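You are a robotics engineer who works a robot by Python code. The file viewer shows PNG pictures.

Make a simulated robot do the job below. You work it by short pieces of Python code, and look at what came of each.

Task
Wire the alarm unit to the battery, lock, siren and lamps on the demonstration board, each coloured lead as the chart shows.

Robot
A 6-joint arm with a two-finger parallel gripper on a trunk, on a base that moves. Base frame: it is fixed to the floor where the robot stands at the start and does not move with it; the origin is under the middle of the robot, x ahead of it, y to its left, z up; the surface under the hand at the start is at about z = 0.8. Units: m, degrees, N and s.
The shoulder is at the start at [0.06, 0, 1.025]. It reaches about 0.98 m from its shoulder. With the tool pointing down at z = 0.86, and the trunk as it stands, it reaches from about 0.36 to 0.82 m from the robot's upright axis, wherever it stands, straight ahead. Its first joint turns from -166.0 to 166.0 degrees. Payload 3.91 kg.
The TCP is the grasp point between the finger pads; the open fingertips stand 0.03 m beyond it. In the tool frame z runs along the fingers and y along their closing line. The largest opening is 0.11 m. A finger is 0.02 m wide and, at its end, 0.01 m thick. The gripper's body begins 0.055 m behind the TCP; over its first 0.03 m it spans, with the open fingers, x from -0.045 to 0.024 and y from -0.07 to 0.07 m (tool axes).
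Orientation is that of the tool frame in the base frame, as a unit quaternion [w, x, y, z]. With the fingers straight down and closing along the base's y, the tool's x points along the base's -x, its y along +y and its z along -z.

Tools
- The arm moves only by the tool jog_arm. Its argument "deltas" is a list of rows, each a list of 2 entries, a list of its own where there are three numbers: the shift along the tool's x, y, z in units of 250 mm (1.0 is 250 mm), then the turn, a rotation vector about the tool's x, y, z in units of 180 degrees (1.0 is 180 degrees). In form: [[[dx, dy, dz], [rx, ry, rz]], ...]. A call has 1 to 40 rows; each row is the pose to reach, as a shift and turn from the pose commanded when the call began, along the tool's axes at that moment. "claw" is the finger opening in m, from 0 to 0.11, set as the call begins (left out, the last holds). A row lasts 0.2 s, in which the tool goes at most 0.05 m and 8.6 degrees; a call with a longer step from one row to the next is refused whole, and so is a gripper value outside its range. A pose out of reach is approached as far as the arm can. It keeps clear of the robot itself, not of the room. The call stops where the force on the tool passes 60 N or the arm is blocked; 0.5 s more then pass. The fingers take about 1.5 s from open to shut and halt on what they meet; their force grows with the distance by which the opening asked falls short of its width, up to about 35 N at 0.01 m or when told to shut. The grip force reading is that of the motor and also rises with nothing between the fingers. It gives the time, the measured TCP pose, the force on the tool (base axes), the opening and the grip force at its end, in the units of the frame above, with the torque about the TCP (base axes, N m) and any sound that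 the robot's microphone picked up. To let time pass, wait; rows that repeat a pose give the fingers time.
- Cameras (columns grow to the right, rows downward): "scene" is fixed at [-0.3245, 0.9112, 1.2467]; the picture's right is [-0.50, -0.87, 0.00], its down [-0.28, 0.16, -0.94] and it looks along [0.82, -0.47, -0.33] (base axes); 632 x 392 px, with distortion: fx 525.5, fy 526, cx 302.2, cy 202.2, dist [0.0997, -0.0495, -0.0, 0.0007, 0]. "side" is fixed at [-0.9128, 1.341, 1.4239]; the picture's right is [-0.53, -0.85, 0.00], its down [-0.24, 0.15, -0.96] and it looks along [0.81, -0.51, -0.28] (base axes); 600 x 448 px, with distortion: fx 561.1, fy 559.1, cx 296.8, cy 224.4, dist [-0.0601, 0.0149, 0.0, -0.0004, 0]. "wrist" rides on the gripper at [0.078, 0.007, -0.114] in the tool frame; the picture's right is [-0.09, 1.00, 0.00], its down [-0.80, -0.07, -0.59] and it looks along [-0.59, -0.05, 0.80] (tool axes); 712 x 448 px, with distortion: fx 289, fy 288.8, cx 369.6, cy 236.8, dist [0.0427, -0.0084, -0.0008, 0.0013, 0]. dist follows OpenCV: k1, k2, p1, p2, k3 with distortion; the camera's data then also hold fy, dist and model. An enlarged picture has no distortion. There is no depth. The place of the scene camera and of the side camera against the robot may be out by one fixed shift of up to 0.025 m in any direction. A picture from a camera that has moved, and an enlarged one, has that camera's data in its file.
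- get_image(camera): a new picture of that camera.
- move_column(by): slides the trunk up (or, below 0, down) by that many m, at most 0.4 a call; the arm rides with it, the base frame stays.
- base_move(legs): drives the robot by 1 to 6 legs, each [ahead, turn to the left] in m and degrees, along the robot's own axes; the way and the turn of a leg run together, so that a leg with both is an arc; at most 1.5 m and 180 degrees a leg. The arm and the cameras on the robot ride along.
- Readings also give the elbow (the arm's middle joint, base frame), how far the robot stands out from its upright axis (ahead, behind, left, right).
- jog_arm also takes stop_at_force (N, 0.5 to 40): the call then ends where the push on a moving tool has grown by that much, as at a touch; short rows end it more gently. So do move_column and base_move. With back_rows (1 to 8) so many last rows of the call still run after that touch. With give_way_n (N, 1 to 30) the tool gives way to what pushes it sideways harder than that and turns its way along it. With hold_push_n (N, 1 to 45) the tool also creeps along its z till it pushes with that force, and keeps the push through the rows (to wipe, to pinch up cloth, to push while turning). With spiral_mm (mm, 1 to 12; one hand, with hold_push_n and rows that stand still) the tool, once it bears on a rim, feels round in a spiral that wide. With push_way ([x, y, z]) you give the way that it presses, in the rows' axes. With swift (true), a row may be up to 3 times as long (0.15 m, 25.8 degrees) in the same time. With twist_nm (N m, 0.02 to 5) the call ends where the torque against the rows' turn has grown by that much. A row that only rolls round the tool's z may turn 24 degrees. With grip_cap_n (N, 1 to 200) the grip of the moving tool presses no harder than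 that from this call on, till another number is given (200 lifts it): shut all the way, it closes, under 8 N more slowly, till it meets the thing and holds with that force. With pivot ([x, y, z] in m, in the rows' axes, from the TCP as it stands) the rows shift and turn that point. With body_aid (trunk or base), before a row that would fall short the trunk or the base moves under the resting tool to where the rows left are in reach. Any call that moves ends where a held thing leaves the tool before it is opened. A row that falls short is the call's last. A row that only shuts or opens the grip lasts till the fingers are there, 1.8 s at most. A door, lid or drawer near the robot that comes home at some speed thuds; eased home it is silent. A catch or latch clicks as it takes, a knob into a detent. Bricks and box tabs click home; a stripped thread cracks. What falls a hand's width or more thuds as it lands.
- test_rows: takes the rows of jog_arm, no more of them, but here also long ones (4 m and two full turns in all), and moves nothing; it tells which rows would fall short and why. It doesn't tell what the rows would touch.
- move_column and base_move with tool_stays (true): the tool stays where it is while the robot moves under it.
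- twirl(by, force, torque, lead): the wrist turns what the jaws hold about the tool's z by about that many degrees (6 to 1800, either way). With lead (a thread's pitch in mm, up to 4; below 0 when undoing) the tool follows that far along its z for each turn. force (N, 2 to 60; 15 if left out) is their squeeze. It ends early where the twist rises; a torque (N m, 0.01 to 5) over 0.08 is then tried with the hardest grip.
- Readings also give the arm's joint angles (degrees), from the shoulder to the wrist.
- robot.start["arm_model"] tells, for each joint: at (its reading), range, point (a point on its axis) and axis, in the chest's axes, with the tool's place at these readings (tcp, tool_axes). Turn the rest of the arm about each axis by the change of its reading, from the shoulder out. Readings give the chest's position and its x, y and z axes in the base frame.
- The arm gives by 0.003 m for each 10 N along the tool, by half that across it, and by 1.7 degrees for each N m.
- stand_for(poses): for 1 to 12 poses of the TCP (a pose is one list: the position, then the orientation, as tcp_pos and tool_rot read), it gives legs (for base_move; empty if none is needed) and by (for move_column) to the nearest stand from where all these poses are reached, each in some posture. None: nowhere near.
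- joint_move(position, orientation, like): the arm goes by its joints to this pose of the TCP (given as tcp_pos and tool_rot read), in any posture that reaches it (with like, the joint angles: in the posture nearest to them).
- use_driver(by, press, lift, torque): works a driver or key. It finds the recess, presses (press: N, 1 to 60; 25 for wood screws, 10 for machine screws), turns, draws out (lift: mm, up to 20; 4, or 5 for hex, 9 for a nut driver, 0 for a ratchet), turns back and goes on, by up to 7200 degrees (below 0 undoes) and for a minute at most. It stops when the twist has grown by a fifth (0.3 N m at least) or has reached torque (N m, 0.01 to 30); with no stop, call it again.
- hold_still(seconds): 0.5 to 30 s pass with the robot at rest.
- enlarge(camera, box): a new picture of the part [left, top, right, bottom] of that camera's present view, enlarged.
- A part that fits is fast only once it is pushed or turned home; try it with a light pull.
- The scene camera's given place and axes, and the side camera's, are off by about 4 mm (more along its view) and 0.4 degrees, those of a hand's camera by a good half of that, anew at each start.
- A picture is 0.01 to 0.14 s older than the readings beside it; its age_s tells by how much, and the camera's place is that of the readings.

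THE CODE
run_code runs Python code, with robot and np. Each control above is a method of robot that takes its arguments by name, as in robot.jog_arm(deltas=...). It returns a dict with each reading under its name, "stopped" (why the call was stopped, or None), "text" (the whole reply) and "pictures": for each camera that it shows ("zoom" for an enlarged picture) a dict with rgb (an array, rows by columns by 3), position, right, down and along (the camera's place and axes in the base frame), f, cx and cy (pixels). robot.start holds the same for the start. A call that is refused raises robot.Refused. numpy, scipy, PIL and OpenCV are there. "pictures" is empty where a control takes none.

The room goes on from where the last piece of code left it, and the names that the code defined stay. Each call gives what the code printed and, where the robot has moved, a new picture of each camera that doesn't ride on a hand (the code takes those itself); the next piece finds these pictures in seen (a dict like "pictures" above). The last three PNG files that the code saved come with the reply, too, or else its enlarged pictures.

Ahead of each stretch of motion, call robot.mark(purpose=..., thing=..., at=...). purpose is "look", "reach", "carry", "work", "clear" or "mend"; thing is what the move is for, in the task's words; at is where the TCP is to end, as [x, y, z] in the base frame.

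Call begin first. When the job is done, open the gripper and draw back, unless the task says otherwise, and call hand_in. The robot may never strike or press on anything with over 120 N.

Request:
begin()

```text
The code runs in /workdir/runs/start0.
time_s: 0.0
tcp_pos: [0.3938, 0.1738, 1.1214]
tool_rot: [0.001, 0.0, 1.0, 0.0]
contact_force: [-0.6, 0.2, 0.3]
wrist_torque: [-0.01, -0.01, 0.01]
opening: 0.1099
finger_force: 0.0
joint angles: [-27.5, -2.9, 0.0, 114.5, 0.0, 68.5, 27.5]
elbow: [0.0757, 0.0071, 1.4269]
trunk travel left (down, up): [-0.45, 0.16]
robot x, y, heading: [-0.0017, -0.0011, -0.1]
stands out: [0.446, 0.26, 0.274, 0.263]
chest position: [-0.0002, -0.0006, 1.0239]
chest axes: [[1.0, 0.0, 0.0], [0.0, 1.0, 0.0], [0.0, 0.0, 1.0]]
at 0 s; pictures: scene, side
```

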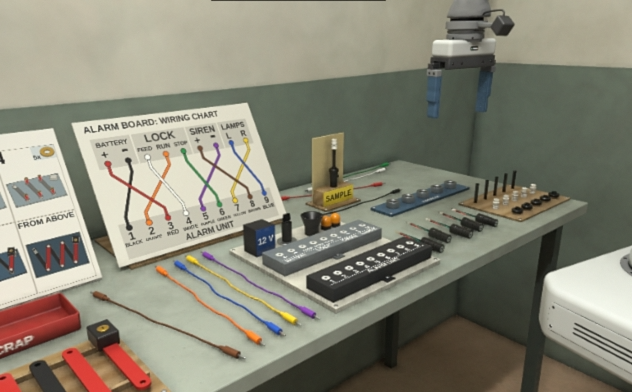

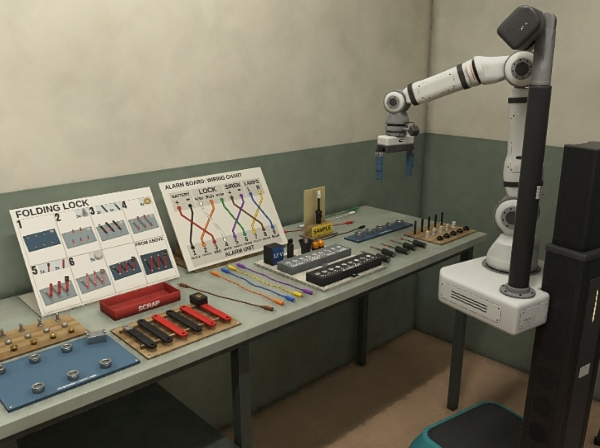

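```python
from PIL import Image
import cv2, json
print({k:(v if k not in('pictures',) else list(v.keys())) for k,v in robot.start.items()})
def save(p,name):
    Image.fromarray(p['rgb']).save(name)
r=robot.enlarge(camera='scene',box=[70,90,290,270]); save(r['pictures']['zoom'],'a.png')
print({k:v for k,v in r['pictures']['zoom'].items() if k!='rgb'}, r['pictures']['zoom']['rgb'].shape)
r=robot.enlarge(camera='scene',box=[230,190,450,320]); save(r['pictures']['zoom'],'b.png')
r=robot.get_image(camera='wrist'); save(r['pictures']['wrist'],'c.png')
print({k:v for k,v in r['pictures']['wrist'].items() if k!='rgb'})
```

```text
{'stopped': None, 'text': 'time_s: 0.0\ntcp_pos: [0.3938, 0.1738, 1.1214]\ntool_rot: [0.001, 0.0, 1.0, 0.0]\ncontact_force: [-0.6, 0.2, 0.3]\nwrist_torque: [-0.01, -0.01, 0.01]\nopening: 0.1099\nfinger_force: 0.0\njoint angles: [-27.5, -2.9, 0.0, 114.5, 0.0, 68.5, 27.5]\nelbow: [0.0757, 0.0071, 1.4269]\ntrunk travel left (down, up): [-0.45, 0.16]\nrobot x, y, heading: [-0.0017, -0.0011, -0.1]\nstands out: [0.446, 0.26, 0.274, 0.263]\nchest position: [-0.0002, -0.0006, 1.0239]\nchest axes: [[1.0, 0.0, 0.0], [0.0, 1.0, 0.0], [0.0, 0.0, 1.0]]', 'time_s': 0.0, 'tcp_pos': [0.3938, 0.1738, 1.1214], 'tool_rot': [0.001, 0.0, 1.0, 0.0], 'contact_force': [-0.6, 0.2, 0.3], 'wrist_torque': [-0.01, -0.01, 0.01], 'opening': 0.1099, 'finger_force': 0.0, 'joint angles': [-27.5, -2.9, 0.0, 114.5, 0.0, 68.5, 27.5], 'elbow': [0.0757, 0.0071, 1.4269], 'trunk travel left (down, up)': [-0.45, 0.16], 'robot x, y, heading': [-0.0017, -0.0011, -0.1], 'stands out': [0.446, 0.26, 0.274, 0.263], 'chest position': [-0.0002, -0.0006, 1.0239], 'chest axes': [[1.0, 0.0, 0.0], [0.0, 1.0, 0.0], [0.0, 0.0, 1.0]], 'pictures': ['scene', 'wrist', 'side'], 'arm_model': {'at': [-27.51, -2.95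, 0.0, 114.46, 0.0, 68.49, 27.51], 'range': [[-164.0, 164.0], [-84.0, 118.0], [0.0, 0.0], [2.0, 147.0], [-164.0, 164.0], [-115.0, 115.0], [-172.0, 172.0]], 'point': [[0.06, 0.0, -0.1598], [0.06, 0.0, 0.0002], [0.0545, -0.0029, 0.12], [0.0752, 0.0079, 0.4016], [0.1852, 0.0652, 0.3933], [0.3928, 0.1733, 0.3011], [0.3928, 0.1733, 0.2311]], 'axis': [[0.0, 0.0, -1.0], [-0.4619, 0.8869, 0.0], [0.0, 0.0, 0.0], [-0.4619, 0.8869, 0.0], [0.8252, 0.4297, -0.3667], [-0.4619, 0.8869, 0.0], [0.0001, 0.0, -1.0]], 'slides': [False, False, False, False, False, False, False], 'tcp': [0.3928, 0.1733, 0.0961], 'tool_axes': [[-1.0, 0.0, -0.0001], [0.0, 1.0, 0.0], [0.0001, 0.0, -1.0]]}}
{'position': array([-0.3245,  0.9112,  1.2467]), 'right': array([-0.4986, -0.8668,  0.    ]), 'down': array([-0.2834,  0.163 , -0.945 ]), 'along': array([ 0.8192, -0.4712, -0.327 ]), 'f': 1142.0, 'cx': 577.4, 'cy': 242.4, 'age_s': 0.06} (389, 632, 3)
{'position': array([0.3159, 0.1811, 1.2351]), 'right': array([ 8.790e-02,  9.961e-01, -5.000e-04]), 'down': array([ 0.8009, -0.0704,  0.5946]), 'along': array([ 0.5923, -0.0527, -0.804 ]), 'f': 289.0, 'cx': 369.6, 'cy': 236.8, 'fy': 288.8, 'dist': array([ 0.0427, -0.0084, -0.0008,  0.0013,  0.    ]), 'model': 'radial', 'age_s': 0.052}
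at 0 s; pictures: a.png, b.png, c.png
```

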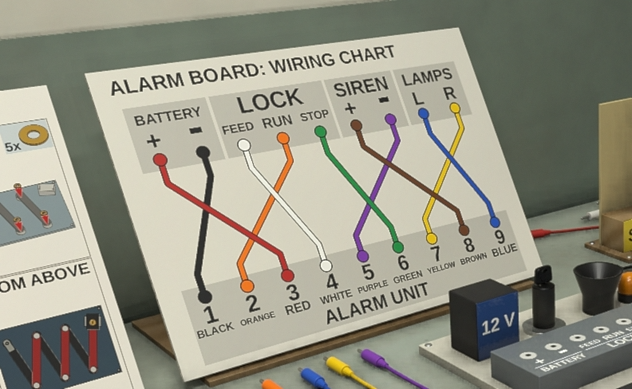

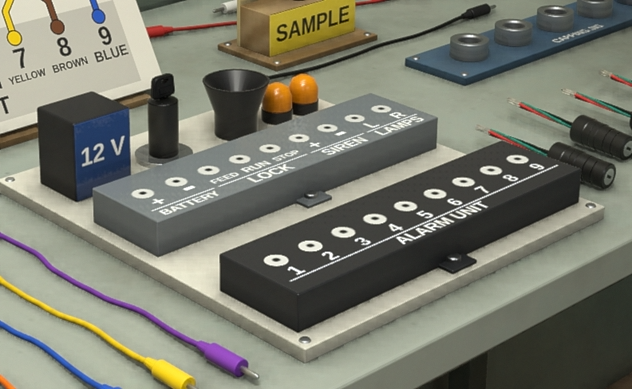

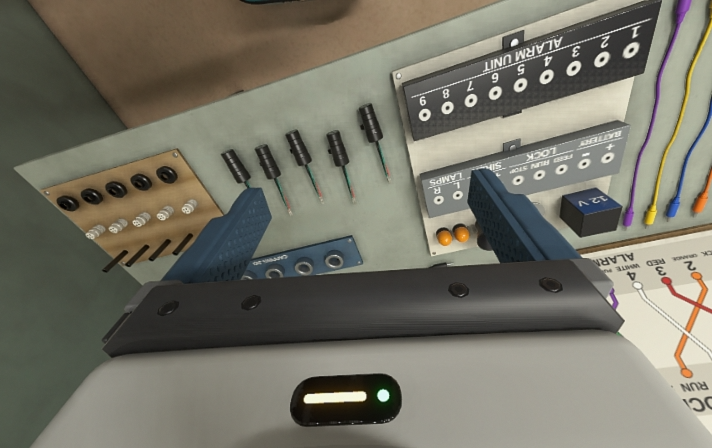

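```python
def zoom(cam,box,name):
    r=robot.enlarge(camera=cam,box=box); p=r['pictures']['zoom']; save(p,name); return p
z1=zoom('scene',[80,240,330,375],'a.png')
z2=zoom('scene',[270,130,420,225],'b.png')
z3=zoom('side',[260,180,380,260],'c.png')
```

```text
at 0 s; pictures: a.png, b.png, c.png
```

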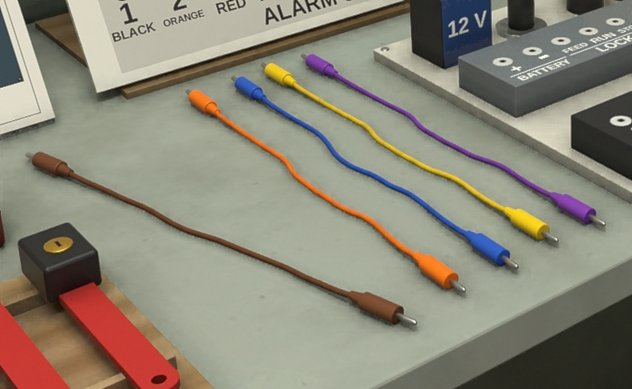

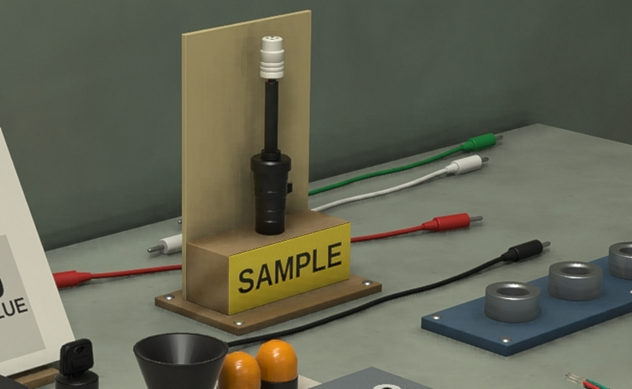

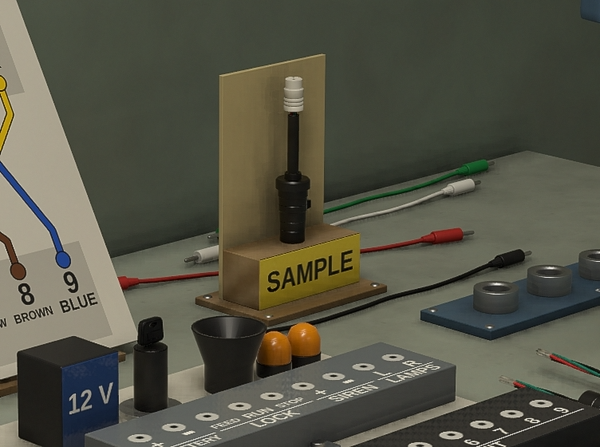

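```python
w1=zoom('wrist',[390,0,670,176],'a.png')
w2=zoom('wrist',[400,100,660,264],'b.png')
w3=zoom('wrist',[600,0,712,240],'c.png')
for w in (w1,w2,w3): print({k:v for k,v in w.items() if k!='rgb'},w['rgb'].shape)
```

```text
{'position': array([0.3159, 0.1811, 1.2351]), 'right': array([ 8.790e-02,  9.961e-01, -5.000e-04]), 'down': array([ 0.8009, -0.0704,  0.5946]), 'along': array([ 0.5923, -0.0527, -0.804 ]), 'f': 751.8, 'cx': -45.6, 'cy': 600.7, 'age_s': 0.052} (449, 712, 3)
{'position': array([0.3159, 0.1811, 1.2351]), 'right': array([ 8.790e-02,  9.961e-01, -5.000e-04]), 'down': array([ 0.8009, -0.0704,  0.5946]), 'along': array([ 0.5923, -0.0527, -0.804 ]), 'f': 797.6, 'cx': -72.2, 'cy': 373.8, 'age_s': 0.052} (449, 712, 3)
{'position': array([0.3159, 0.1811, 1.2351]), 'right': array([ 8.790e-02,  9.961e-01, -5.000e-04]), 'down': array([ 0.8009, -0.0704,  0.5946]), 'along': array([ 0.5923, -0.0527, -0.804 ]), 'f': 563.1, 'cx': -3.9, 'cy': 442.3, 'age_s': 0.052} (449, 712, 3)
at 0 s; pictures: a.png, b.png, c.png
```

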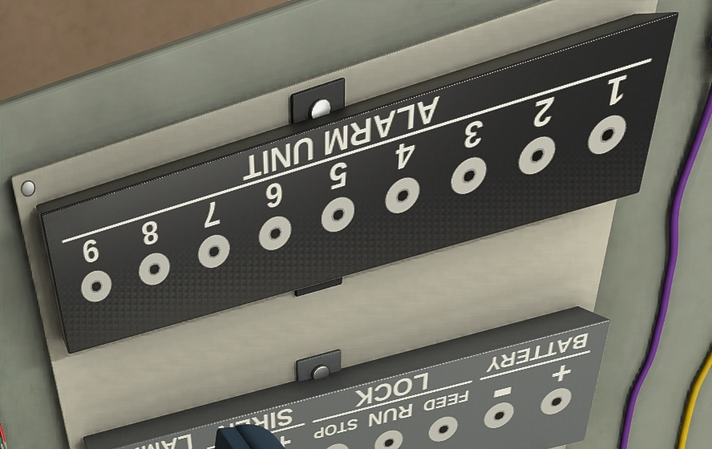

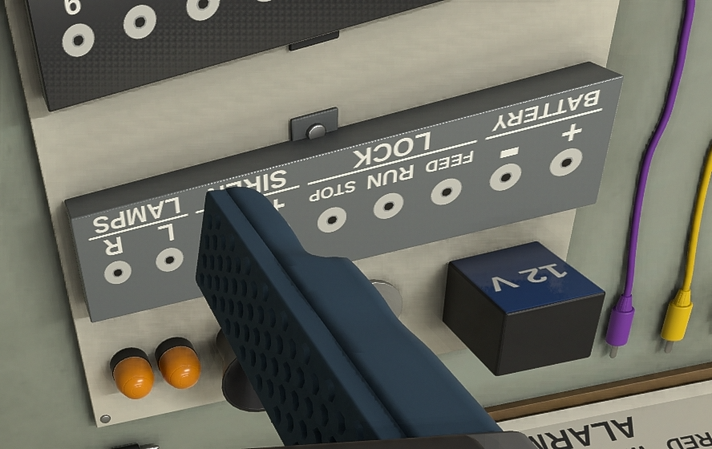

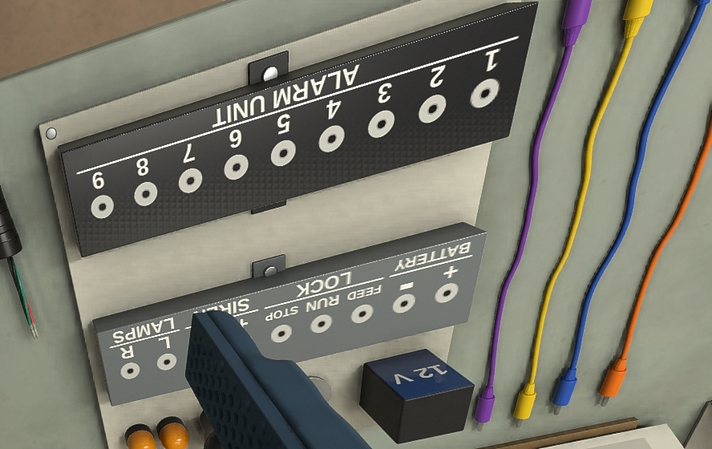

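```python
from scipy.spatial.transform import Rotation as Rot
from scipy import ndimage as ndi, optimize as opt
np.set_printoptions(precision=4,suppress=True,linewidth=160)
def Kof(p): return np.array([[p['f'],0,p['cx']],[0,p.get('fy',p['f']),p['cy']],[0,0,1.]])
def Rof(p):
    M=np.array([p['right'],p['down'],p['along']],float).T
    U,S,V=np.linalg.svd(M); return U@V
def ray(p,uv):
    d=np.array(p.get('dist',np.zeros(5)),float)
    x=cv2.undistortPoints(np.array([[uv]],float),Kof(p),d)[0,0]
    v=Rof(p)@np.array([x[0],x[1],1]); return np.array(p['position'],float),v/np.linalg.norm(v)
def proj(p,X):
    X=np.atleast_2d(X); Xc=(X-np.array(p['position']))@Rof(p)
    d=np.array(p.get('dist',np.zeros(5)),float)
    return cv2.projectPoints(Xc.reshape(-1,1,3),np.zeros(3),np.zeros(3),Kof(p),d)[0].reshape(-1,2)
def onz(p,uv,z):
    o,v=ray(p,uv); return o+v*(z-o[2])/v[2]
def tri(obs):
    A=np.zeros((3,3));b=np.zeros(3); rs=[ray(p,uv) for p,uv in obs]
    for o,v in rs:
        M=np.eye(3)-np.outer(v,v);A+=M;b+=M@o
    X=np.linalg.solve(A,b)
    return X,[np.linalg.norm(np.cross(X-o,v)) for o,v in rs]
def ringc(p,uv,R=22,thr=None):
    g=p['rgb'].astype(float).mean(2); u,v=int(round(uv[0])),int(round(uv[1]))
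    y0,x0=max(v-R,0),max(u-R,0)
    s=g[y0:v+R+1,x0:u+R+1]
    t=thr or (np.percentile(s,95)+np.percentile(s,25))/2
    m=ndi.binary_fill_holes(s>t); l,n=ndi.label(m); k=l[v-y0,u-x0]
    if k==0: return None
    yy,xx=np.nonzero(l==k); return np.array([xx.mean()+x0,yy.mean()+y0]),len(xx)
sA=zoom('scene',[300,225,440,305],'a.png')
sB=zoom('scene',[260,205,400,285],'b.png')
sS=zoom('side',[270,235,390,300],'c.png')
```

```text
at 0 s; pictures: a.png, b.png, c.png
```

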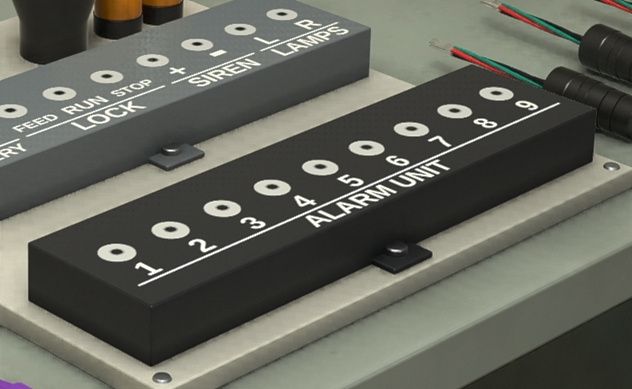

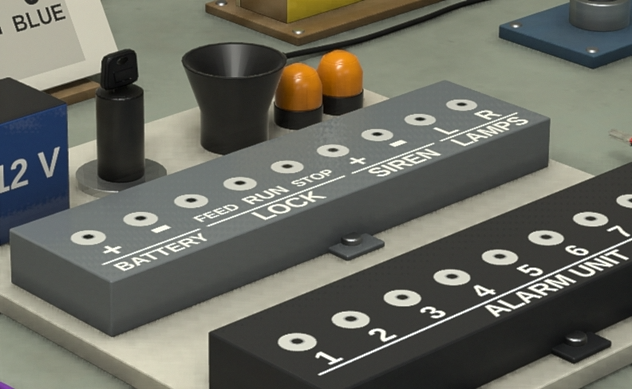

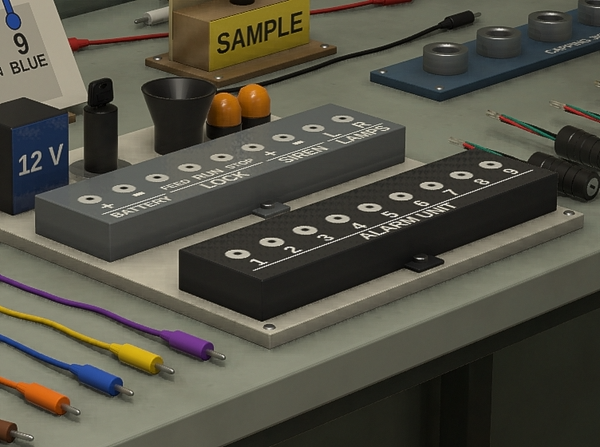

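```python
wA=[(606,135),(536,155),(469,176),(402,195),(338,214),(275,233),(213,251),(154,269),(96,286)]
scA=[(116,252),(170,229),(222,208),(271,187),(319,167),(365,148),(411,129),(454,111),(496,93)]
wB=[(566,162),(505,176),(446,191),(388,205),(331,219),None,None,(169,259),(117,272)]
scB=[(88,237),(140,218),(190,200),(239,183),(286,166),(332,150),(376,134),(419,119),(461,104)]
wAc=[ringc(w1,u,26)[0] for u in wA]; scAc=[ringc(sA,u,26)[0] for u in scA]
wBc=[None if u is None else ringc(w2,u,20)[0] for u in wB]; scBc=[ringc(sB,u,22)[0] for u in scB]
A0=[];B0=[]
for a,b in zip(wAc,scAc):
    X,e=tri([(w1,a),(sA,b)]);print('A',a,b,X,np.round(e,4));A0.append(X)
for a,b in zip(wBc,scBc):
    if a is None: continue
    X,e=tri([(w2,a),(sB,b)]);print('B',a,b,X,np.round(e,4));B0.append(X)
A0=np.array(A0);print(np.linalg.norm(np.diff(A0,axis=0),axis=1))
# table points: plugs
for n,a,b in [('purple far',(w2,(620,325)),(z1,(318,65))),('yellow far',(w2,(677,320)),(z1,(278,74))),('blue far',(w3,(565,390)),(z1,(248,88))),('orange far',(w3,(613,382)),(z1,(202,102)))]:
    print(n,tri([a,b]))
```

```text
A [606.5427 134.1354] [116.418  252.3351] [0.3703 0.4711 0.8285] [0.0069 0.0069]
A [536.4846 154.9221] [170.2261 229.7969] [0.3761 0.4426 0.8282] [0.0067 0.0067]
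A [468.2109 175.2024] [221.9369 208.1242] [0.382  0.4141 0.8278] [0.0066 0.0066]
A [401.9183 194.8613] [271.689  187.2333] [0.3878 0.3855 0.8273] [0.0064 0.0064]
A [337.4551 214.0222] [319.6909 167.0455] [0.3938 0.3568 0.8269] [0.0063 0.0063]
A [274.6465 232.6404] [366.1286 147.7262] [0.3997 0.3281 0.8265] [0.0061 0.0061]
A [213.4685 250.8526] [410.9135 128.8346] [0.4057 0.2992 0.826 ] [0.006 0.006]
A [153.8837 268.5268] [454.0866 110.7087] [0.4117 0.2703 0.8256] [0.0058 0.0058]
A [ 95.7863 285.8068] [496.0577  93.3874] [0.4178 0.2412 0.825 ] [0.0057 0.0057]
B [565.5874 161.7669] [ 87.9078 237.0947] [0.4984 0.4948 0.8288] [0.0082 0.0082]
B [504.9984 176.6743] [140.1128 218.5821] [0.5043 0.4664 0.8285] [0.0081 0.0081]
B [445.8014 191.2054] [190.6162 200.5649] [0.5102 0.4379 0.8282] [0.008 0.008]
B [388.0211 205.3831] [239.6753 183.2471] [0.5161 0.4094 0.8279] [0.008 0.008]
B [331.4338 219.2629] [286.7877 166.48  ] [0.5221 0.3809 0.8275] [0.0079 0.0079]
B [169.1165 259.261 ] [419.6536 119.1786] [0.5402 0.2948 0.8264] [0.0075 0.0075]
B [117.3698 271.9607] [461.0996 104.6605] [0.5464 0.2659 0.8258] [0.0074 0.0074]
[0.0291 0.0291 0.0292 0.0293 0.0294 0.0295 0.0295 0.0297]
purple far (array([0.6274, 0.5939, 0.7987]), [np.float64(0.009485047960781784), np.float64(0.009485047960781631)])
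yellow far (array([0.6259, 0.6274, 0.7995]), [np.float64(0.009621836290611396), np.float64(0.009621836290611233)])
blue far (array([0.6133, 0.6555, 0.7995]), [np.float64(0.009650365079659606), np.float64(0.009650365079659717)])
orange far (array([0.6081, 0.6927, 0.7994]), [np.float64(0.010014619095364864), np.float64(0.010014619095364797)])
at 0 s; pictures: none, as the robot has not moved
```

```python
sdA=[(237,254),(271,242),(305,230),(337,219),(369,207),(400,196),(431,186),(461,175),(490,165)]
sdB=[(89,199),(123,188),(157,178),(190,167),(222,157),(253,147),(283,138),(313,128),(342,119)]
sdAc=[ringc(sS,u,16)[0] for u in sdA]; sdBc=[ringc(sS,u,14)[0] for u in sdB]
def shifted(p,s,rv=None):
    q=dict(p); q['position']=np.array(p['position'])+s
    if rv is not None:
        R=Rot.from_rotvec(rv).as_matrix()
        for k in('right','down','along'): q[k]=R@np.array(p[k])
    return q
def socks(x):
    c=np.array([x[0],x[1],x[2]]);th=x[3];sp=x[4]
    u=np.array([np.sin(th),-np.cos(th),0]);n=np.array([np.cos(th),np.sin(th),0])
    A=np.array([c+u*sp*(i-4) for i in range(9)]);B=A+n*x[5]+u*x[6]
    return A,B
def res(x):
    A,B=socks(x); s=x[7:10]; r=[]
    e1,e2,e3=x[10:13],x[13:16],x[16:19]; r1,r2,r3=x[19:22],x[22:25],x[25:28]
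    r+=list((proj(shifted(w1,e1,r1),A)-np.array(wAc)).ravel()/0.4)
    for b,u in zip(B,wBc):
        if u is not None: r+=list((proj(shifted(w2,e1,r1),b)[0]-u)/0.4)
    r+=list((proj(shifted(sA,s+e2,r2),A)-np.array(scAc)).ravel()/0.4)
    r+=list((proj(shifted(sB,s+e2,r2),B)-np.array(scBc)).ravel()/0.4)
    r+=list((proj(shifted(sS,s+e3,r3),A)-np.array(sdAc)).ravel()/0.4)
    r+=list((proj(shifted(sS,s+e3,r3),B)-np.array(sdBc)).ravel()/0.4)
    r+=list(s/0.015)+list(e1/0.0015)+list(e2/0.003)+list(e3/0.003)+list(r1/0.003)+list(r2/0.005)+list(r3/0.005)
    return np.array(r)
x0=np.r_[0.39,0.357,0.827,0.2,0.03,0.13,0,np.zeros(21)]
f=opt.least_squares(res,x0,x_scale=0.01);x=f.x
print(x,np.sqrt((f.fun**2).mean()));print(np.sqrt(np.diag(np.linalg.inv(f.jac.T@f.jac))))
SA,SB=socks(x);print(SA,SB)
shS=(x[7:10]+x[13:16],x[22:25]); shD=(x[7:10]+x[16:19],x[25:28])
def SC(p): return shifted(p,*shS)
def SD(p): return shifted(p,*shD)
for n,a,b in [('purple far',(w2,(620,325)),(z1,(318,65))),('yellow far',(w2,(677,320)),(z1,(278,74))),('blue far',(w3,(565,390)),(z1,(248,88))),('orange far',(w3,(613,382)),(z1,(202,102))),
  ('12V top',(w2,(565,313)),(sB,(20,122))),('lampR top',(w2,(134,385)),(sB,(340,52)))]:
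    print(n,tri([a,(SC(b[0]),b[1])]))
```

```text
[ 0.3968  0.3576  0.8357  0.1947  0.0291  0.1306  0.     -0.0043  0.0076  0.0144  0.     -0.0001 -0.0001 -0.0015 -0.0006  0.0004  0.0013  0.0009  0.0002
  0.0001  0.0006 -0.0006  0.0045 -0.0059  0.0034  0.0011 -0.0017  0.0013] 0.24632920367086147
[0.0018 0.0019 0.0028 0.0023 0.0002 0.0007 0.0002 0.0058 0.006  0.0033 0.0015 0.0015 0.0015 0.0026 0.0025 0.0023 0.0027 0.0026 0.0023 0.0021 0.0022 0.0022
 0.001  0.0009 0.0023 0.001  0.001  0.0022]
[[0.3742 0.472  0.8357]
 [0.3799 0.4434 0.8357]
 [0.3855 0.4148 0.8357]
 [0.3911 0.3862 0.8357]
 [0.3968 0.3576 0.8357]
 [0.4024 0.329  0.8357]
 [0.408  0.3004 0.8357]
 [0.4137 0.2718 0.8357]
 [0.4193 0.2432 0.8357]] [[0.5023 0.4972 0.8357]
 [0.508  0.4686 0.8357]
 [0.5136 0.44   0.8357]
 [0.5193 0.4114 0.8357]
 [0.5249 0.3829 0.8357]
 [0.5305 0.3543 0.8357]
 [0.5362 0.3257 0.8357]
 [0.5418 0.2971 0.8357]
 [0.5475 0.2685 0.8357]]
purple far (array([0.6327, 0.5984, 0.8049]), [np.float64(0.00023440852773149755), np.float64(0.0002344085277312424)])
yellow far (array([0.6314, 0.6323, 0.8055]), [np.float64(0.0002793370706282568), np.float64(0.00027933707062826734)])
blue far (array([0.6189, 0.6607, 0.8054]), [np.float64(0.00029515590172172806), np.float64(0.0002951559017217869)])
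orange far (array([0.6138, 0.6984, 0.8051]), [np.float64(0.0005844960506629789), np.float64(0.0005844960506630578)])
12V top (array([0.5702, 0.4985, 0.8694]), [np.float64(0.004389005330244417), np.float64(0.004389005330244211)])
lampR top (array([0.6298, 0.2838, 0.8387]), [np.float64(0.0017921221605316292), np.float64(0.0017921221605318497)])
at 0 s; pictures: none, as the robot has not moved
```

```python
scene0=robot.get_image(camera='scene')['pictures']['scene']; side0=robot.get_image(camera='side')['pictures']['side']
zp=0.806
for n,p,uv in [('brown far',z1,(50,165)),('brown fartip',z1,(28,155)),('brown near',z1,(378,307)),('brown neartip',z1,(416,323)),
 ('orange far',z1,(202,102)),('orange near',z1,(438,271)),('orange tip',z1,(465,292)),('blue near',z1,(489,249)),('blue tip',z1,(517,269)),('yellow near',z1,(529,224)),('yellow tip',z1,(557,241)),('purple near',z1,(575,208)),('purple tip',z1,(604,225)),
 ('green R',z2,(483,142)),('green tip',z2,(502,137)),('white R',z2,(467,165)),('white tip',z2,(488,159)),('red R',z2,(452,221)),('red tip',z2,(482,218)),('black R',z2,(526,250)),('black tip',z2,(550,244)),
 ('white L',z2,(172,245)),('white Ltip',z2,(149,251)),('red L',z2,(65,279)),('green Ltip',z2,(179,221))]:
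    print(n,onz(SC(p),uv,zp))
for n,p,uv in [('sample base',z2,(155,300)),('sample base',z2,(238,330)),('sample base',z2,(381,287)),('jig',z2,(422,322)),('jig',z2,(505,350)),('table corner',z2,(540,124)),('wall',z2,(60,247)),('chart base',z1,(127,97)),('chart base',z1,(410,8)),('chart foot',z1,(97,92)),('edge',z1,(420,380)),('edge',z1,(630,255))]:
    print(n,onz(SC(p),uv,0.802))
print('sample top',tri([(SC(z2),(183,33)),(SD(z3),(221,75))]),tri([(SC(z2),(311,11)),(SD(z3),(325,54))]))
for n,a,b in [('chart TL',(72,123),(159,184)),('chart TR',(246,103),(259,167)),('chart BL',(119,267),(189,271))]:
    print(n,tri([(SC(scene0),a),(SD(side0),b)]))
def topview(p,z,x0=0.25,x1=1.1,y0=-0.3,y1=1.0,s=1000):
    xs=np.arange(x1,x0,-1/s);ys=np.arange(y1,y0,-1/s)
    X,Y=np.meshgrid(xs,ys,indexing='ij');P=np.c_[X.ravel(),Y.ravel(),np.full(X.size,z)]
    uv=proj(p,P).astype(np.float32).reshape(X.shape+(2,))
    im=cv2.remap(p['rgb'],uv[...,0],uv[...,1],cv2.INTER_CUBIC)
    for xx in np.arange(np.ceil(x0*10)/10,x1,0.1):
        r=int((x1-xx)*s);cv2.line(im,(0,r),(im.shape[1],r),(255,255,0),1);cv2.putText(im,'%.1f'%xx,(2,r-2),0,0.45,(255,255,0),1)
    for yy in np.arange(np.ceil(y0*10)/10,y1,0.1):
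        c=int((y1-yy)*s);cv2.line(im,(c,0),(c,im.shape[0]),(255,255,0),1);cv2.putText(im,'%.1f'%yy,(c+2,12),0,0.45,(255,255,0),1)
    return im
Image.fromarray(topview(SC(scene0),zp)).save('a.png')
```

```text
brown far [0.567  0.8171 0.806 ]
brown fartip [0.59   0.8278 0.806 ]
brown near [0.2967 0.6846 0.806 ]
brown neartip [0.2717 0.6719 0.806 ]
orange far [0.6108 0.6988 0.806 ]
orange near [0.3127 0.6394 0.806 ]
orange tip [0.2849 0.635  0.806 ]
blue near [0.3187 0.6022 0.806 ]
blue tip [0.2907 0.5976 0.806 ]
yellow near [0.3317 0.5672 0.806 ]
yellow tip [0.3054 0.5616 0.806 ]
purple near [0.3337 0.5321 0.806 ]
purple tip [0.3066 0.5267 0.806 ]
green R [ 1.019  -0.1697  0.806 ]
green tip [ 1.0236 -0.1931  0.806 ]
white R [ 0.9697 -0.1151  0.806 ]
white tip [ 0.9753 -0.1403  0.806 ]
red R [ 0.855  -0.0125  0.806 ]
red tip [ 0.8498 -0.0356  0.806 ]
black R [ 0.7739 -0.0141  0.806 ]
black tip [ 0.7761 -0.0372  0.806 ]
white L [0.9095 0.1897 0.806 ]
white Ltip [0.9058 0.2103 0.806 ]
red L [0.8815 0.2888 0.806 ]
green Ltip [0.9564 0.1562 0.806 ]
sample base [0.8237 0.253  0.802 ]
sample base [0.7471 0.2372 0.802 ]
sample base [0.7698 0.1113 0.802 ]
jig [0.7003 0.1295 0.802 ]
jig [0.6335 0.1167 0.802 ]
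table corner [ 1.053  -0.2577  0.802 ]
wall [0.9568 0.2531 0.802 ]
chart base [0.6573 0.7447 0.802 ]
chart base [0.7125 0.4826 0.802 ]
chart foot [0.6783 0.7629 0.802 ]
edge [0.2295 0.6885 0.802 ]
edge [0.2745 0.5275 0.802 ]
sample top (array([0.789 , 0.2524, 0.9848]), [np.float64(0.0001107310940149232), np.float64(0.00011073109401503651)]) (array([0.8372, 0.1253, 0.9769]), [np.float64(0.0001841672176523786), np.float64(0.00018416721765210522)])
chart TL (array([0.8033, 0.7946, 1.0696]), [np.float64(0.0010610819933707587), np.float64(0.001061081993371062)])
chart TR (array([0.9004, 0.3801, 1.068 ]), [np.float64(2.2203250531821147e-05), np.float64(2.2203250531854035e-05)])
chart BL (array([0.6524, 0.7673, 0.8141]), [np.float64(0.00018072588623831132), np.float64(0.00018072588623845758)])
at 0 s; pictures: a.png
```

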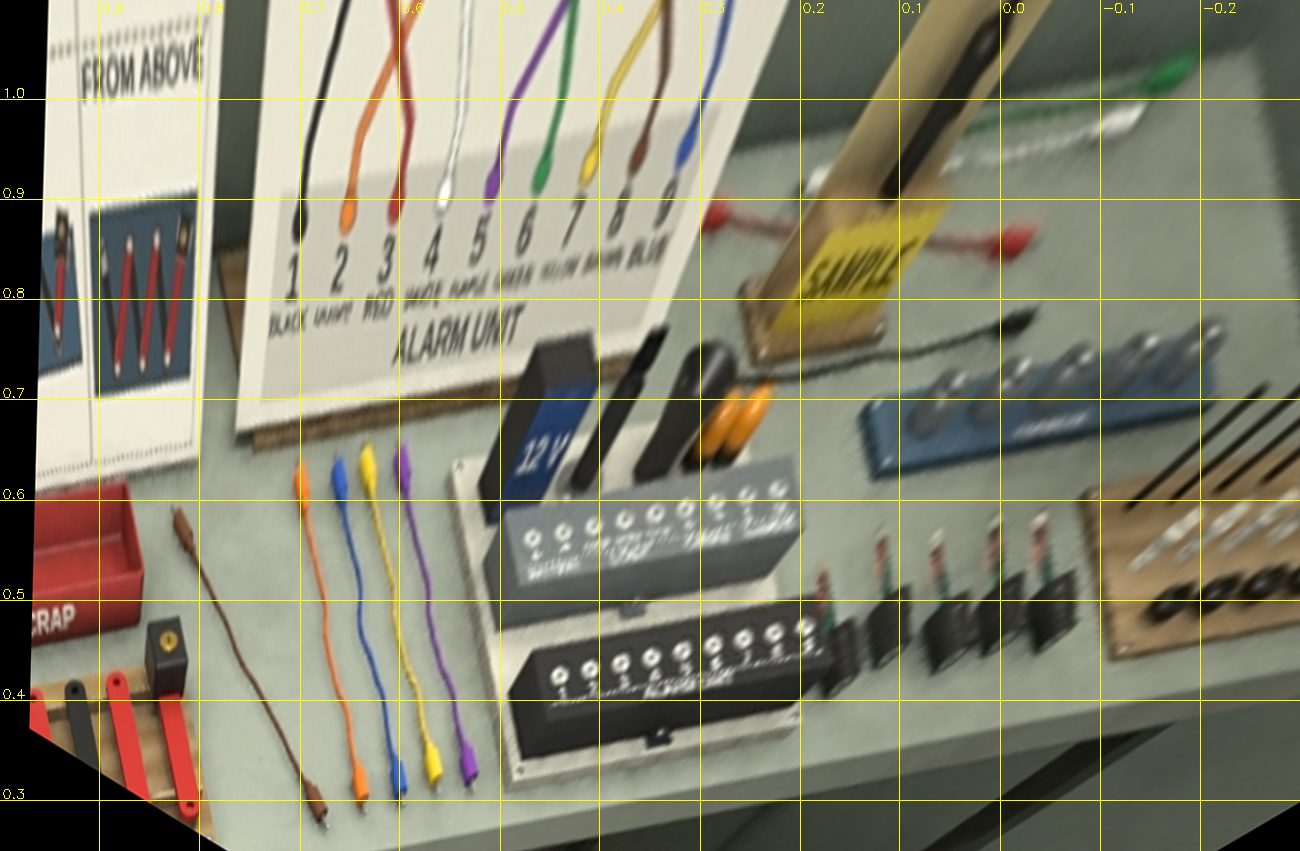

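```python
import time
d1=zoom('side',[380,200,600,448],'a.png')
d2=zoom('side',[350,0,600,200],'b.png')
d3=zoom('scene',[420,180,632,392],'c.png')
```

```text
at 0 s; pictures: a.png, b.png, c.png
```

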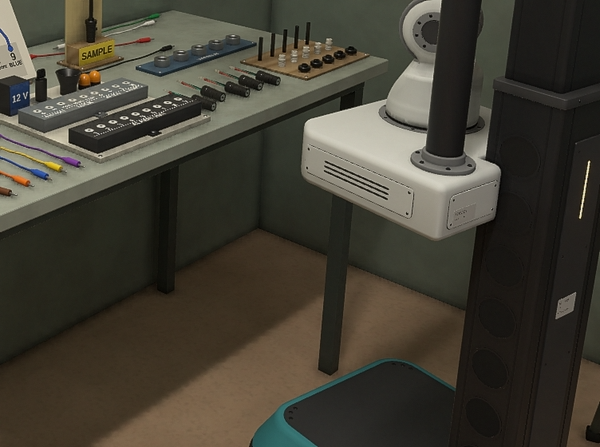

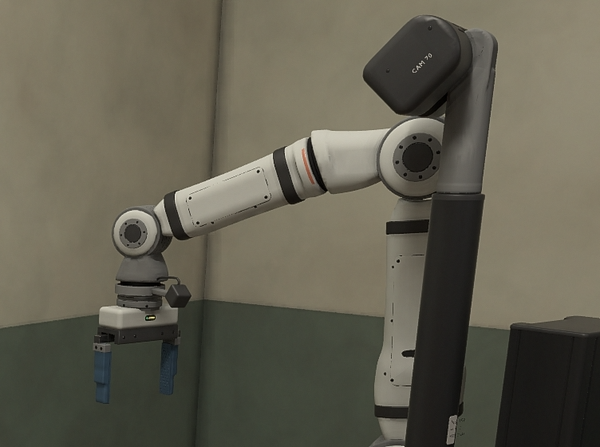

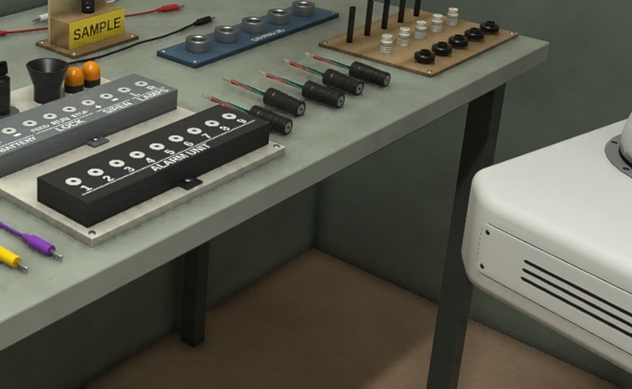

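```python
e1_=zoom('scene',[215,295,325,365],'a.png')
e2_=zoom('scene',[380,0,580,125],'b.png')
e3_=zoom('side',[345,90,465,185],'c.png')
```

```text
at 0 s; pictures: a.png, b.png, c.png
```

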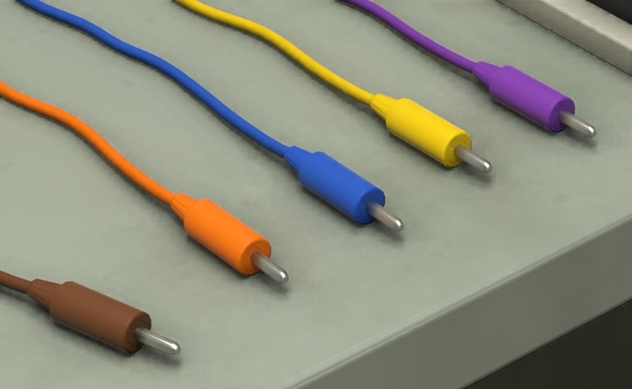

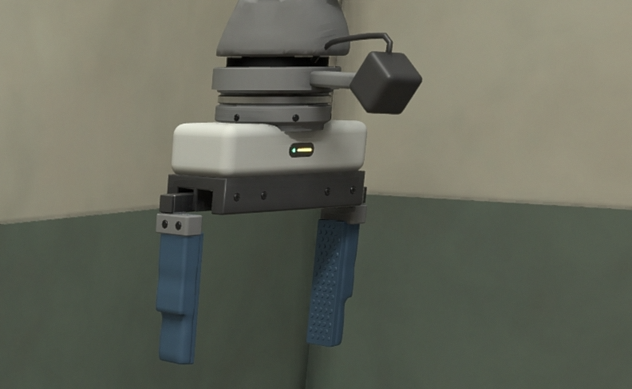

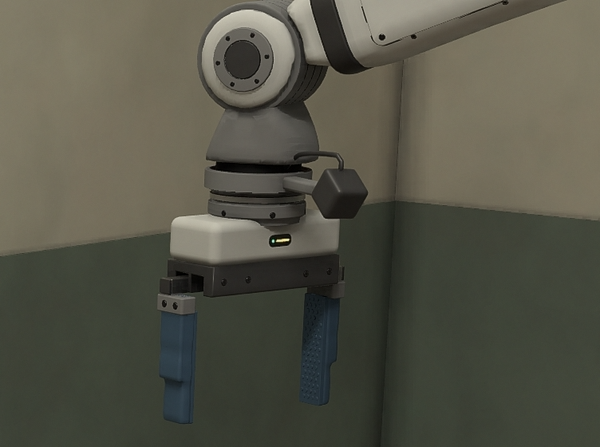

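```python
th=x[3]; U=np.array([np.sin(th),-np.cos(th),0]); N=np.array([np.cos(th),np.sin(th),0]); Z=np.array([0,0,1.])
O=SA[0].copy(); O[2]=0
def bf(P): P=np.array(P)-O; return np.round(np.array([P@U,P@N,P[2]]),4)
def wf(u,n,z): return O+u*U+n*N+z*Z
print('robot',bf([0,0,0]))
for n,a,b in [('room corner',(d3,(316,247)),(d1,(260,228))),('back leg foot',(d3,(195,347)),(d1,(167,293))),('table corner FR',(d3,(549,42)),(d1,(388,60))),
 ('chest top FL',(d3,(478,185)),(d1,(306,130))),('chest screw',(d3,(487,232)),(d1,(309,148))),('chest screw2',(d3,(483,266)),(d1,(307,169))),('wall corner hi',(e2_,(318,190)),(e3_,(397,200))),
 ('cam cube',(e2_,(386,83)),(e3_,(340,193))),('fingertip L outer-near',(e2_,(184,362)),(e3_,(184,423))),('finger screw',(e2_,(165,225)),(e3_,(164,304))),('led',(e2_,(294,150)),(e3_,(273,240))),('step',(e2_,(180,318)),(e3_,(181,381))),('body corner',(e2_,(226,215)),(e3_,(212,296))),('body corner2',(e2_,(168,177)),(e3_,(168,262))),('white corner',(e2_,(173,135)),(e3_,(171,226))),('white corner r',(e2_,(365,130)),(e3_,(339,226)))]:
    X,e=tri([(SC(a[0]),a[1]),(SD(b[0]),b[1])]); print(n,X,bf(X),np.round(e[0],4), 'tool',(X-np.array(robot.start['tcp_pos']))*[-1,1,-1])
for n,uv,z in [('room corner',(260,228),0),('front leg foot',(328,375),0),('back leg foot',(167,293),0),('wall foot',(30,350),0),('rwall foot',(460,305),0),('table FR',(388,60),0.8),('table BR',(175,11),0.8),('pole base',(441,160),0.86),('chest top near corner',(445,197),0.855),('chest top far',(302,128),0.855),('chest top back',(500,172),0.855),('chest right',(385,100),0.855)]:
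    X=onz(SD(d1),uv,z); print(n,X,bf(X))
for n,uv in [('left leg foot',(243,447)),('left back leg',(60,447))]:
    print(n, ray(SD(side0),uv))
# plug dims
for n,a,b,c,d in [('orange',(192,218),(259,256),(286,278),(172,198)),('blue',(305,167),(372,206),(402,227),(286,152)),('yellow',(392,112),(460,150),(491,168),(372,99)),('purple',(496,80),(563,115),(595,133),(474,67))]:
    P=[onz(SC(e1_),q,0.806) for q in (a,b,c,d)]
    print(n,bf(P[1]),'body',np.linalg.norm(P[0]-P[1]),'pin',np.linalg.norm(P[2]-P[1]),'relief',np.linalg.norm(P[3]-P[0]),'scale',np.linalg.norm((P[1]-e1_['position'])@e1_['along'])/e1_['f'])
for n,P in [('green',[1.019,-0.1697,0.806]),('white',[0.9697,-0.1151,0.806]),('red',[0.855,-0.0125,0.806]),('black',[0.7739,-0.0141,0.806]),('chartTL',[0.8033,0.7946,1.0696]),('chartTR',[0.9004,0.3801,1.068]),('chartBL',[0.6524,0.7673,0.8141]),('sampletop',[0.789,0.2524,0.9848]),('sampletop',[0.8372,0.1253,0.9769]),('edge',[0.2295,0.6885,0.8]),('edge',[0.2745,0.5275,0.8])]: print(n,bf(P))
for n,a,b in [('key top',(sB,(120,50)),(sS,(101,79))),('horn rim c',(sB,(234,56)),(sS,(178,89))),('lampL top',(sB,(299,64)),(sS,(225,93))),('12V corner',(b_:=z1,(412,0)),(sS,(0,0)))][:3]:
    X,e=tri([(SC(a[0]),a[1]),(SD(b[0]),b[1])]); print(n,bf(X),e[0])
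```

```text
robot [ 0.3907 -0.4585  0.    ]
room corner [ 1.1789 -0.7504 -0.0173] [ 1.3549  0.553  -0.0173] 0.0018 tool [-0.7851 -0.9242  1.1387]
back leg foot [ 0.9937 -0.2204  0.0026] [0.7992 0.4738 0.0026] 0.0011 tool [-0.5999 -0.3942  1.1188]
table corner FR [ 0.457  -0.3849  0.7986] [ 0.8567 -0.0846  0.7986] 0.0008 tool [-0.0632 -0.5587  0.3228]
chest top FL [0.1608 0.1777 0.8473] [ 0.2475 -0.2664  0.8473] 0.0028 tool [0.233  0.0039 0.2741]
chest screw [0.118  0.2169 0.8352] [ 0.2007 -0.3008  0.8352] 0.0008 tool [0.2758 0.0431 0.2862]
chest screw2 [0.1189 0.2151 0.7994] [ 0.2027 -0.3002  0.7994] 0.0011 tool [0.2749 0.0413 0.322 ]
wall corner hi [ 1.2196 -0.7784  1.095 ] [1.3903 0.5875 1.095 ] 0.0039 tool [-0.8258 -0.9522  0.0264]
cam cube [0.3096 0.1764 1.2472] [ 0.2775 -0.1206  1.2472] 0.0 tool [ 0.0842  0.0026 -0.1258]
fingertip L outer-near [0.38   0.2377 1.0937] [ 0.231  -0.0397  1.0937] 0.0005 tool [0.0138 0.0639 0.0277]
finger screw [0.3983 0.2429 1.1703] [ 0.2294 -0.0207  1.1703] 0.0 tool [-0.0045  0.0691 -0.0489]
led [0.3698 0.176  1.2106] [ 0.2895 -0.0616  1.2106] 0.0001 tool [ 0.024   0.0022 -0.0892]
step [0.4091 0.2162 1.1144] [ 0.2577 -0.0153  1.1144] 0.0003 tool [-0.0153  0.0424  0.007 ]
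body corner [0.3651 0.23   1.1782] [ 0.2357 -0.0558  1.1782] 0.0008 tool [ 0.0287  0.0562 -0.0568]
body corner2 [0.4141 0.228  1.1952] [ 0.2471 -0.0081  1.1952] 0.0004 tool [-0.0203  0.0542 -0.0738]
white corner [0.416  0.2247 1.2184] [ 0.2507 -0.0068  1.2184] 0.0003 tool [-0.0222  0.0509 -0.097 ]
white corner r [0.359  0.1302 1.2193] [ 0.3324 -0.081   1.2193] 0.0019 tool [ 0.0348 -0.0436 -0.0979]
room corner [ 1.1535 -0.7228  0.    ] [1.323  0.5334 0.    ]
front leg foot [ 0.4873 -0.3146  0.    ] [ 0.7936 -0.0412  0.    ]
back leg foot [ 0.9975 -0.2223  0.    ] [0.8017 0.4772 0.    ]
wall foot [0.9639 0.2453 0.    ] [0.3365 0.5347 0.    ]
rwall foot [ 0.5197 -0.8629  0.    ] [ 1.3378 -0.1155  0.    ]
table FR [ 0.4523 -0.3788  0.8   ] [ 0.8498 -0.088   0.8   ]
table BR [ 1.0504 -0.2601  0.8   ] [0.8491 0.5218 0.8   ]
pole base [-0.0634  0.1296  0.86  ] [ 0.2513 -0.4956  0.86  ]
chest top near corner [-0.1437  0.226   0.855 ] [ 0.1412 -0.5557  0.855 ]
chest top far [0.1531 0.1978 0.855 ] [ 0.2263 -0.27    0.855 ]
chest top back [-0.1314  0.0841  0.855 ] [ 0.2827 -0.5711  0.855 ]
chest right [ 0.1737 -0.0293  0.855 ] [ 0.4531 -0.2937  0.855 ]
left leg foot (array([-0.9158,  1.3494,  1.4385]), array([ 0.7135, -0.3392, -0.6131]))
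left back leg (array([-0.9158,  1.3494,  1.4385]), array([ 0.8159, -0.0723, -0.5736]))
orange [-0.1755 -0.0419  0.806 ] body 0.027063611596119124 pin 0.013003570362629304 relief 0.011937501173635613 scale 0.0002644402008890596
blue [-0.1377 -0.0431  0.806 ] body 0.028129613759351517 pin 0.013499146320151716 relief 0.009892411776706212 scale 0.00027206974561865455
yellow [-0.1009 -0.0373  0.806 ] body 0.028957977286758196 pin 0.013023098994870912 relief 0.00956899452110465 scale 0.0002811696414378495
purple [-0.0662 -0.0427  0.806 ] body 0.02794108380903073 pin 0.013417107186820274 relief 0.010099205826133531 scale 0.0002871312554045426
green [0.7543 0.5085 0.806 ]
white [0.6912 0.4706 0.806 ]
red [0.5684 0.378  0.806 ]
black [0.5542 0.2981 0.806 ]
chartTL [-0.2335  0.4834  1.0696]
chartTR [0.192  0.4985 1.068 ]
chartBL [-0.2359  0.3301  0.8141]
sampletop [0.2957 0.3645 0.9848]
sampletop [0.4297 0.3872 0.9769]
edge [-0.2404 -0.1001  0.8   ]
edge [-0.0738 -0.0871  0.8   ]
key top [0.0907 0.2185 0.8749] 0.00014286381933366617
horn rim c [0.1852 0.2428 0.8416] 0.0005657212918687214
lampL top [0.2022 0.213  0.8416] 0.00018811511173428988
at 0 s; pictures: none, as the robot has not moved
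```

```python
wr0=robot.get_image(camera='wrist')['pictures']['wrist']
def topb(p,z,u0=-0.35,u1=0.85,n0=-0.12,n1=0.56,s=1100,grid=0.05):
    ns=np.arange(n1,n0,-1/s);us=np.arange(u0,u1,1/s)
    Nn,Uu=np.meshgrid(ns,us,indexing='ij');P=O+np.outer(Uu.ravel(),U)+np.outer(Nn.ravel(),N)+z*Z
    Xc=(P-np.array(p['position']))@Rof(p); ok=(Xc[:,2]>0.01)&(np.hypot(Xc[:,0],Xc[:,1])<1.7*Xc[:,2])
    uv=proj(p,P); uv[~ok]=-10
    uv=uv.astype(np.float32).reshape(Nn.shape+(2,))
    im=cv2.remap(p['rgb'],uv[...,0],uv[...,1],cv2.INTER_CUBIC); ov=im.copy()
    for a in np.arange(np.ceil(n0/grid)*grid,n1,grid):
        r=int(round((n1-a)*s));cv2.line(ov,(0,r),(im.shape[1],r),(255,255,0),1)
    for a in np.arange(np.ceil(u0/grid)*grid,u1,grid):
        c=int(round((a-u0)*s));cv2.line(ov,(c,0),(c,im.shape[0]),(255,255,0),1)
    im=cv2.addWeighted(im,0.7,ov,0.3,0)
    for a in np.arange(np.ceil(n0/grid)*grid,n1,grid): cv2.putText(im,'%.2f'%a,(2,int((n1-a)*s)-2),0,0.4,(255,255,0),1)
    for a in np.arange(np.ceil(u0/grid)*grid,u1,grid): cv2.putText(im,'%.2f'%a,(int((a-u0)*s)+2,12),0,0.4,(255,255,0),1)
    return im
Image.fromarray(topb(wr0,0.803)).save('a.png')
AM=robot.start['arm_model']
JI=[0,1,3,4,5,6]
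AX=np.array(AM['axis'])[JI];AX/=np.linalg.norm(AX,axis=1)[:,None];PT=np.array(AM['point'])[JI];Q0=np.array(AM['at'])[JI];RG=np.array(AM['range'])[JI]
T0R=np.array(AM['tool_axes']).T;T0p=np.array(AM['tcp'])
def fk(q,ch,full=False):
    R=np.eye(3);t=np.zeros(3);pts=[];axs=[]
    for a,p,d in zip(AX,PT,np.radians(np.array(q)-Q0)):
        pts.append(R@p+t);axs.append(R@a)
        Rj=Rot.from_rotvec(a*d).as_matrix();t=R@(p-Rj@p)+t;R=R@Rj
    cp,cR=ch;P=cR@(R@T0p+t)+cp;RR=cR@R@T0R
    if full: return P,RR,np.array(pts)@cR.T+cp,np.array(axs)@cR.T
    return P,RR
def ik(P,R,ch,q0):
    q=np.array(q0,float)
    for it in range(80):
        p,r,pts,axs=fk(q,ch,True);e=np.r_[P-p,0.3*Rot.from_matrix(R@r.T).as_rotvec()]
        if np.linalg.norm(e)<1e-5:break
        J=np.vstack([np.cross(axs,p-pts).T,0.3*axs.T])
        dq=J.T@np.linalg.solve(J@J.T+1e-5*np.eye(6),e);m=np.abs(dq).max()
        q+=np.degrees(dq*min(1,0.25/m))
    return q,np.linalg.norm(e)
def chest(fwd=0,dz=0,hd=0,left=0): return (np.array([fwd,left,1.025+dz]),Rot.from_euler('z',hd,degrees=True).as_matrix())
def hdir(g): g=np.radians(g); return np.cos(g)*N-np.sin(g)*U   # azimuth g from +n, CCW
def frameR(xx,zz): return np.c_[xx,np.cross(zz,xx),zz]
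def Rgrasp(p,t):
    t=np.radians(t);p=np.array(p,float);p/=np.linalg.norm(p);up=Z-p*(Z@p);up/=np.linalg.norm(up)
    return frameR(p*np.cos(t)+up*np.sin(t),p*np.sin(t)-up*np.cos(t))
def Rins(l,a):
    a=np.radians(a);return frameR(l*np.cos(a)-Z*np.sin(a),-l*np.sin(a)-Z*np.cos(a))
def tipto(P,R): return P-0.027*R[:,2]
def iks(P,R,ch):
    best=None
    for j7 in (-120,0,120):
        for j5 in (0,-60,60):
            w=ch[1].T@(P-0.205*R[:,2]-ch[0])-[0.06,0,0]
            q,e=ik(P,R,ch,[-np.degrees(np.arctan2(w[1],w[0])),20,90,j5,60,j7])
            q[3]=(q[3]+180)%360-180;q[5]=(q[5]+180)%360-180
            if e<1e-4:
                m=np.minimum(q-RG[:,0],RG[:,1]-q).min()
                s=min(m,20)+(100 if q[4]>0 else 0)
                if best is None or s>best[0]:best=(s,q,m)
    return None if best is None else (np.round(best[1]),round(best[2]))
tests={'brown pick':(wf(-0.30,0.256,.806),Rgrasp(hdir(14),50)),'orange pick':(wf(-0.18,0.275,.806),Rgrasp(N,50)),'purple pick':(wf(-0.075,0.275,.806),Rgrasp(N,50)),
'B9':(wf(.233,.13,.853),Rins(N,40)),'B9d':(wf(.233,.13,.853),Rins(hdir(-30),40)),'B6':(wf(.146,.13,.853),Rins(N,40)),'B1':(wf(0,.13,.853),Rins(N,40)),
'right spot':(wf(.45,.145,.806),Rgrasp(U,40)),'left spot':(wf(-.15,.1,.806),Rgrasp(-U,40)),
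'A9':(wf(.233,0,.853),Rins(-N,50)),'A8':(wf(.204,0,.853),Rins(-N,50)),'A6':(wf(.146,0,.853),Rins(-N,50)),'A1':(wf(0,0,.853),Rins(-N,50)),
'green':(wf(.754,.5,.806),Rgrasp(U,50)),'white':(wf(.69,.47,.806),Rgrasp(U,50))}
for ch in (chest(0,0),chest(0.12,-0.06)):
    print(bf(ch[0]))
    for k,(P,R) in tests.items(): print('  ',k,iks(tipto(P,R),R,ch))
```

```text
[ 0.3907 -0.4585  1.025 ]
   brown pick None
   orange pick (array([ -61.,   84.,   24.,  -52.,   48., -103.]), 22)
   purple pick (array([-55.,  65.,  64., -74.,  33., -77.]), 53)
   B9 (array([ -25.,   60.,   62.,    9.,   97., -168.]), 4)
   B9d (array([ -19.,   55.,   73.,   23.,   86., -151.]), 21)
   B6 (array([ -32.,   65.,   52.,   13.,  101., -161.]), 11)
   B1 None
   right spot (array([-22.,  47., 100., -50.,  55., -42.]), 47)
   left spot (array([-50.,  56.,  79.,  63.,  34.,  79.]), 62)
   A9 (array([ -48.,   26.,  149., -140.,   46.,  176.]), -4)
   A8 (array([ -53.,   27.,  146., -134.,   45.,  173.]), -1)
   A6 (array([ -60.,   29.,  139., -122.,   43.,  167.]), 5)
   A1 (array([-72.,  37., 118., -96.,  42., 147.]), 25)
   green None
   white None
[ 0.4139 -0.3407  0.965 ]
   brown pick None
   orange pick (array([-69.,  64.,  56., -62.,  48., -83.]), 54)
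   purple pick (array([-64.,  51.,  83., -77.,  39., -66.]), 64)
   B9 (array([ -30.,   41.,   90.,   12.,   88., -166.]), 6)
   B9d (array([ -23.,   36.,   99.,   26.,   78., -151.]), 21)
   B6 (array([ -38.,   45.,   82.,   17.,   90., -159.]), 13)
   B1 (array([ -48.,   56.,   59.,   23.,   98., -147.]), 17)
   right spot (array([-27.,  30., 121., -50.,  54., -34.]), 26)
   left spot (array([-59.,  42.,  96.,  70.,  27.,  77.]), 51)
   A9 (array([ -73.,    9.,  158., -107.,   45.,  164.]), -11)
   A8 (array([ -76.,   11.,  154., -102.,   45.,  161.]), -7)
   A6 (array([-81.,  16., 146., -94.,  46., 155.]), 1)
   A1 (array([-87.,  28., 122., -77.,  50., 140.]), 25)
   green None
   white (array([ -5.,  74.,  35., -53.,  73., -79.]), 33)
at 0 s; pictures: a.png
```

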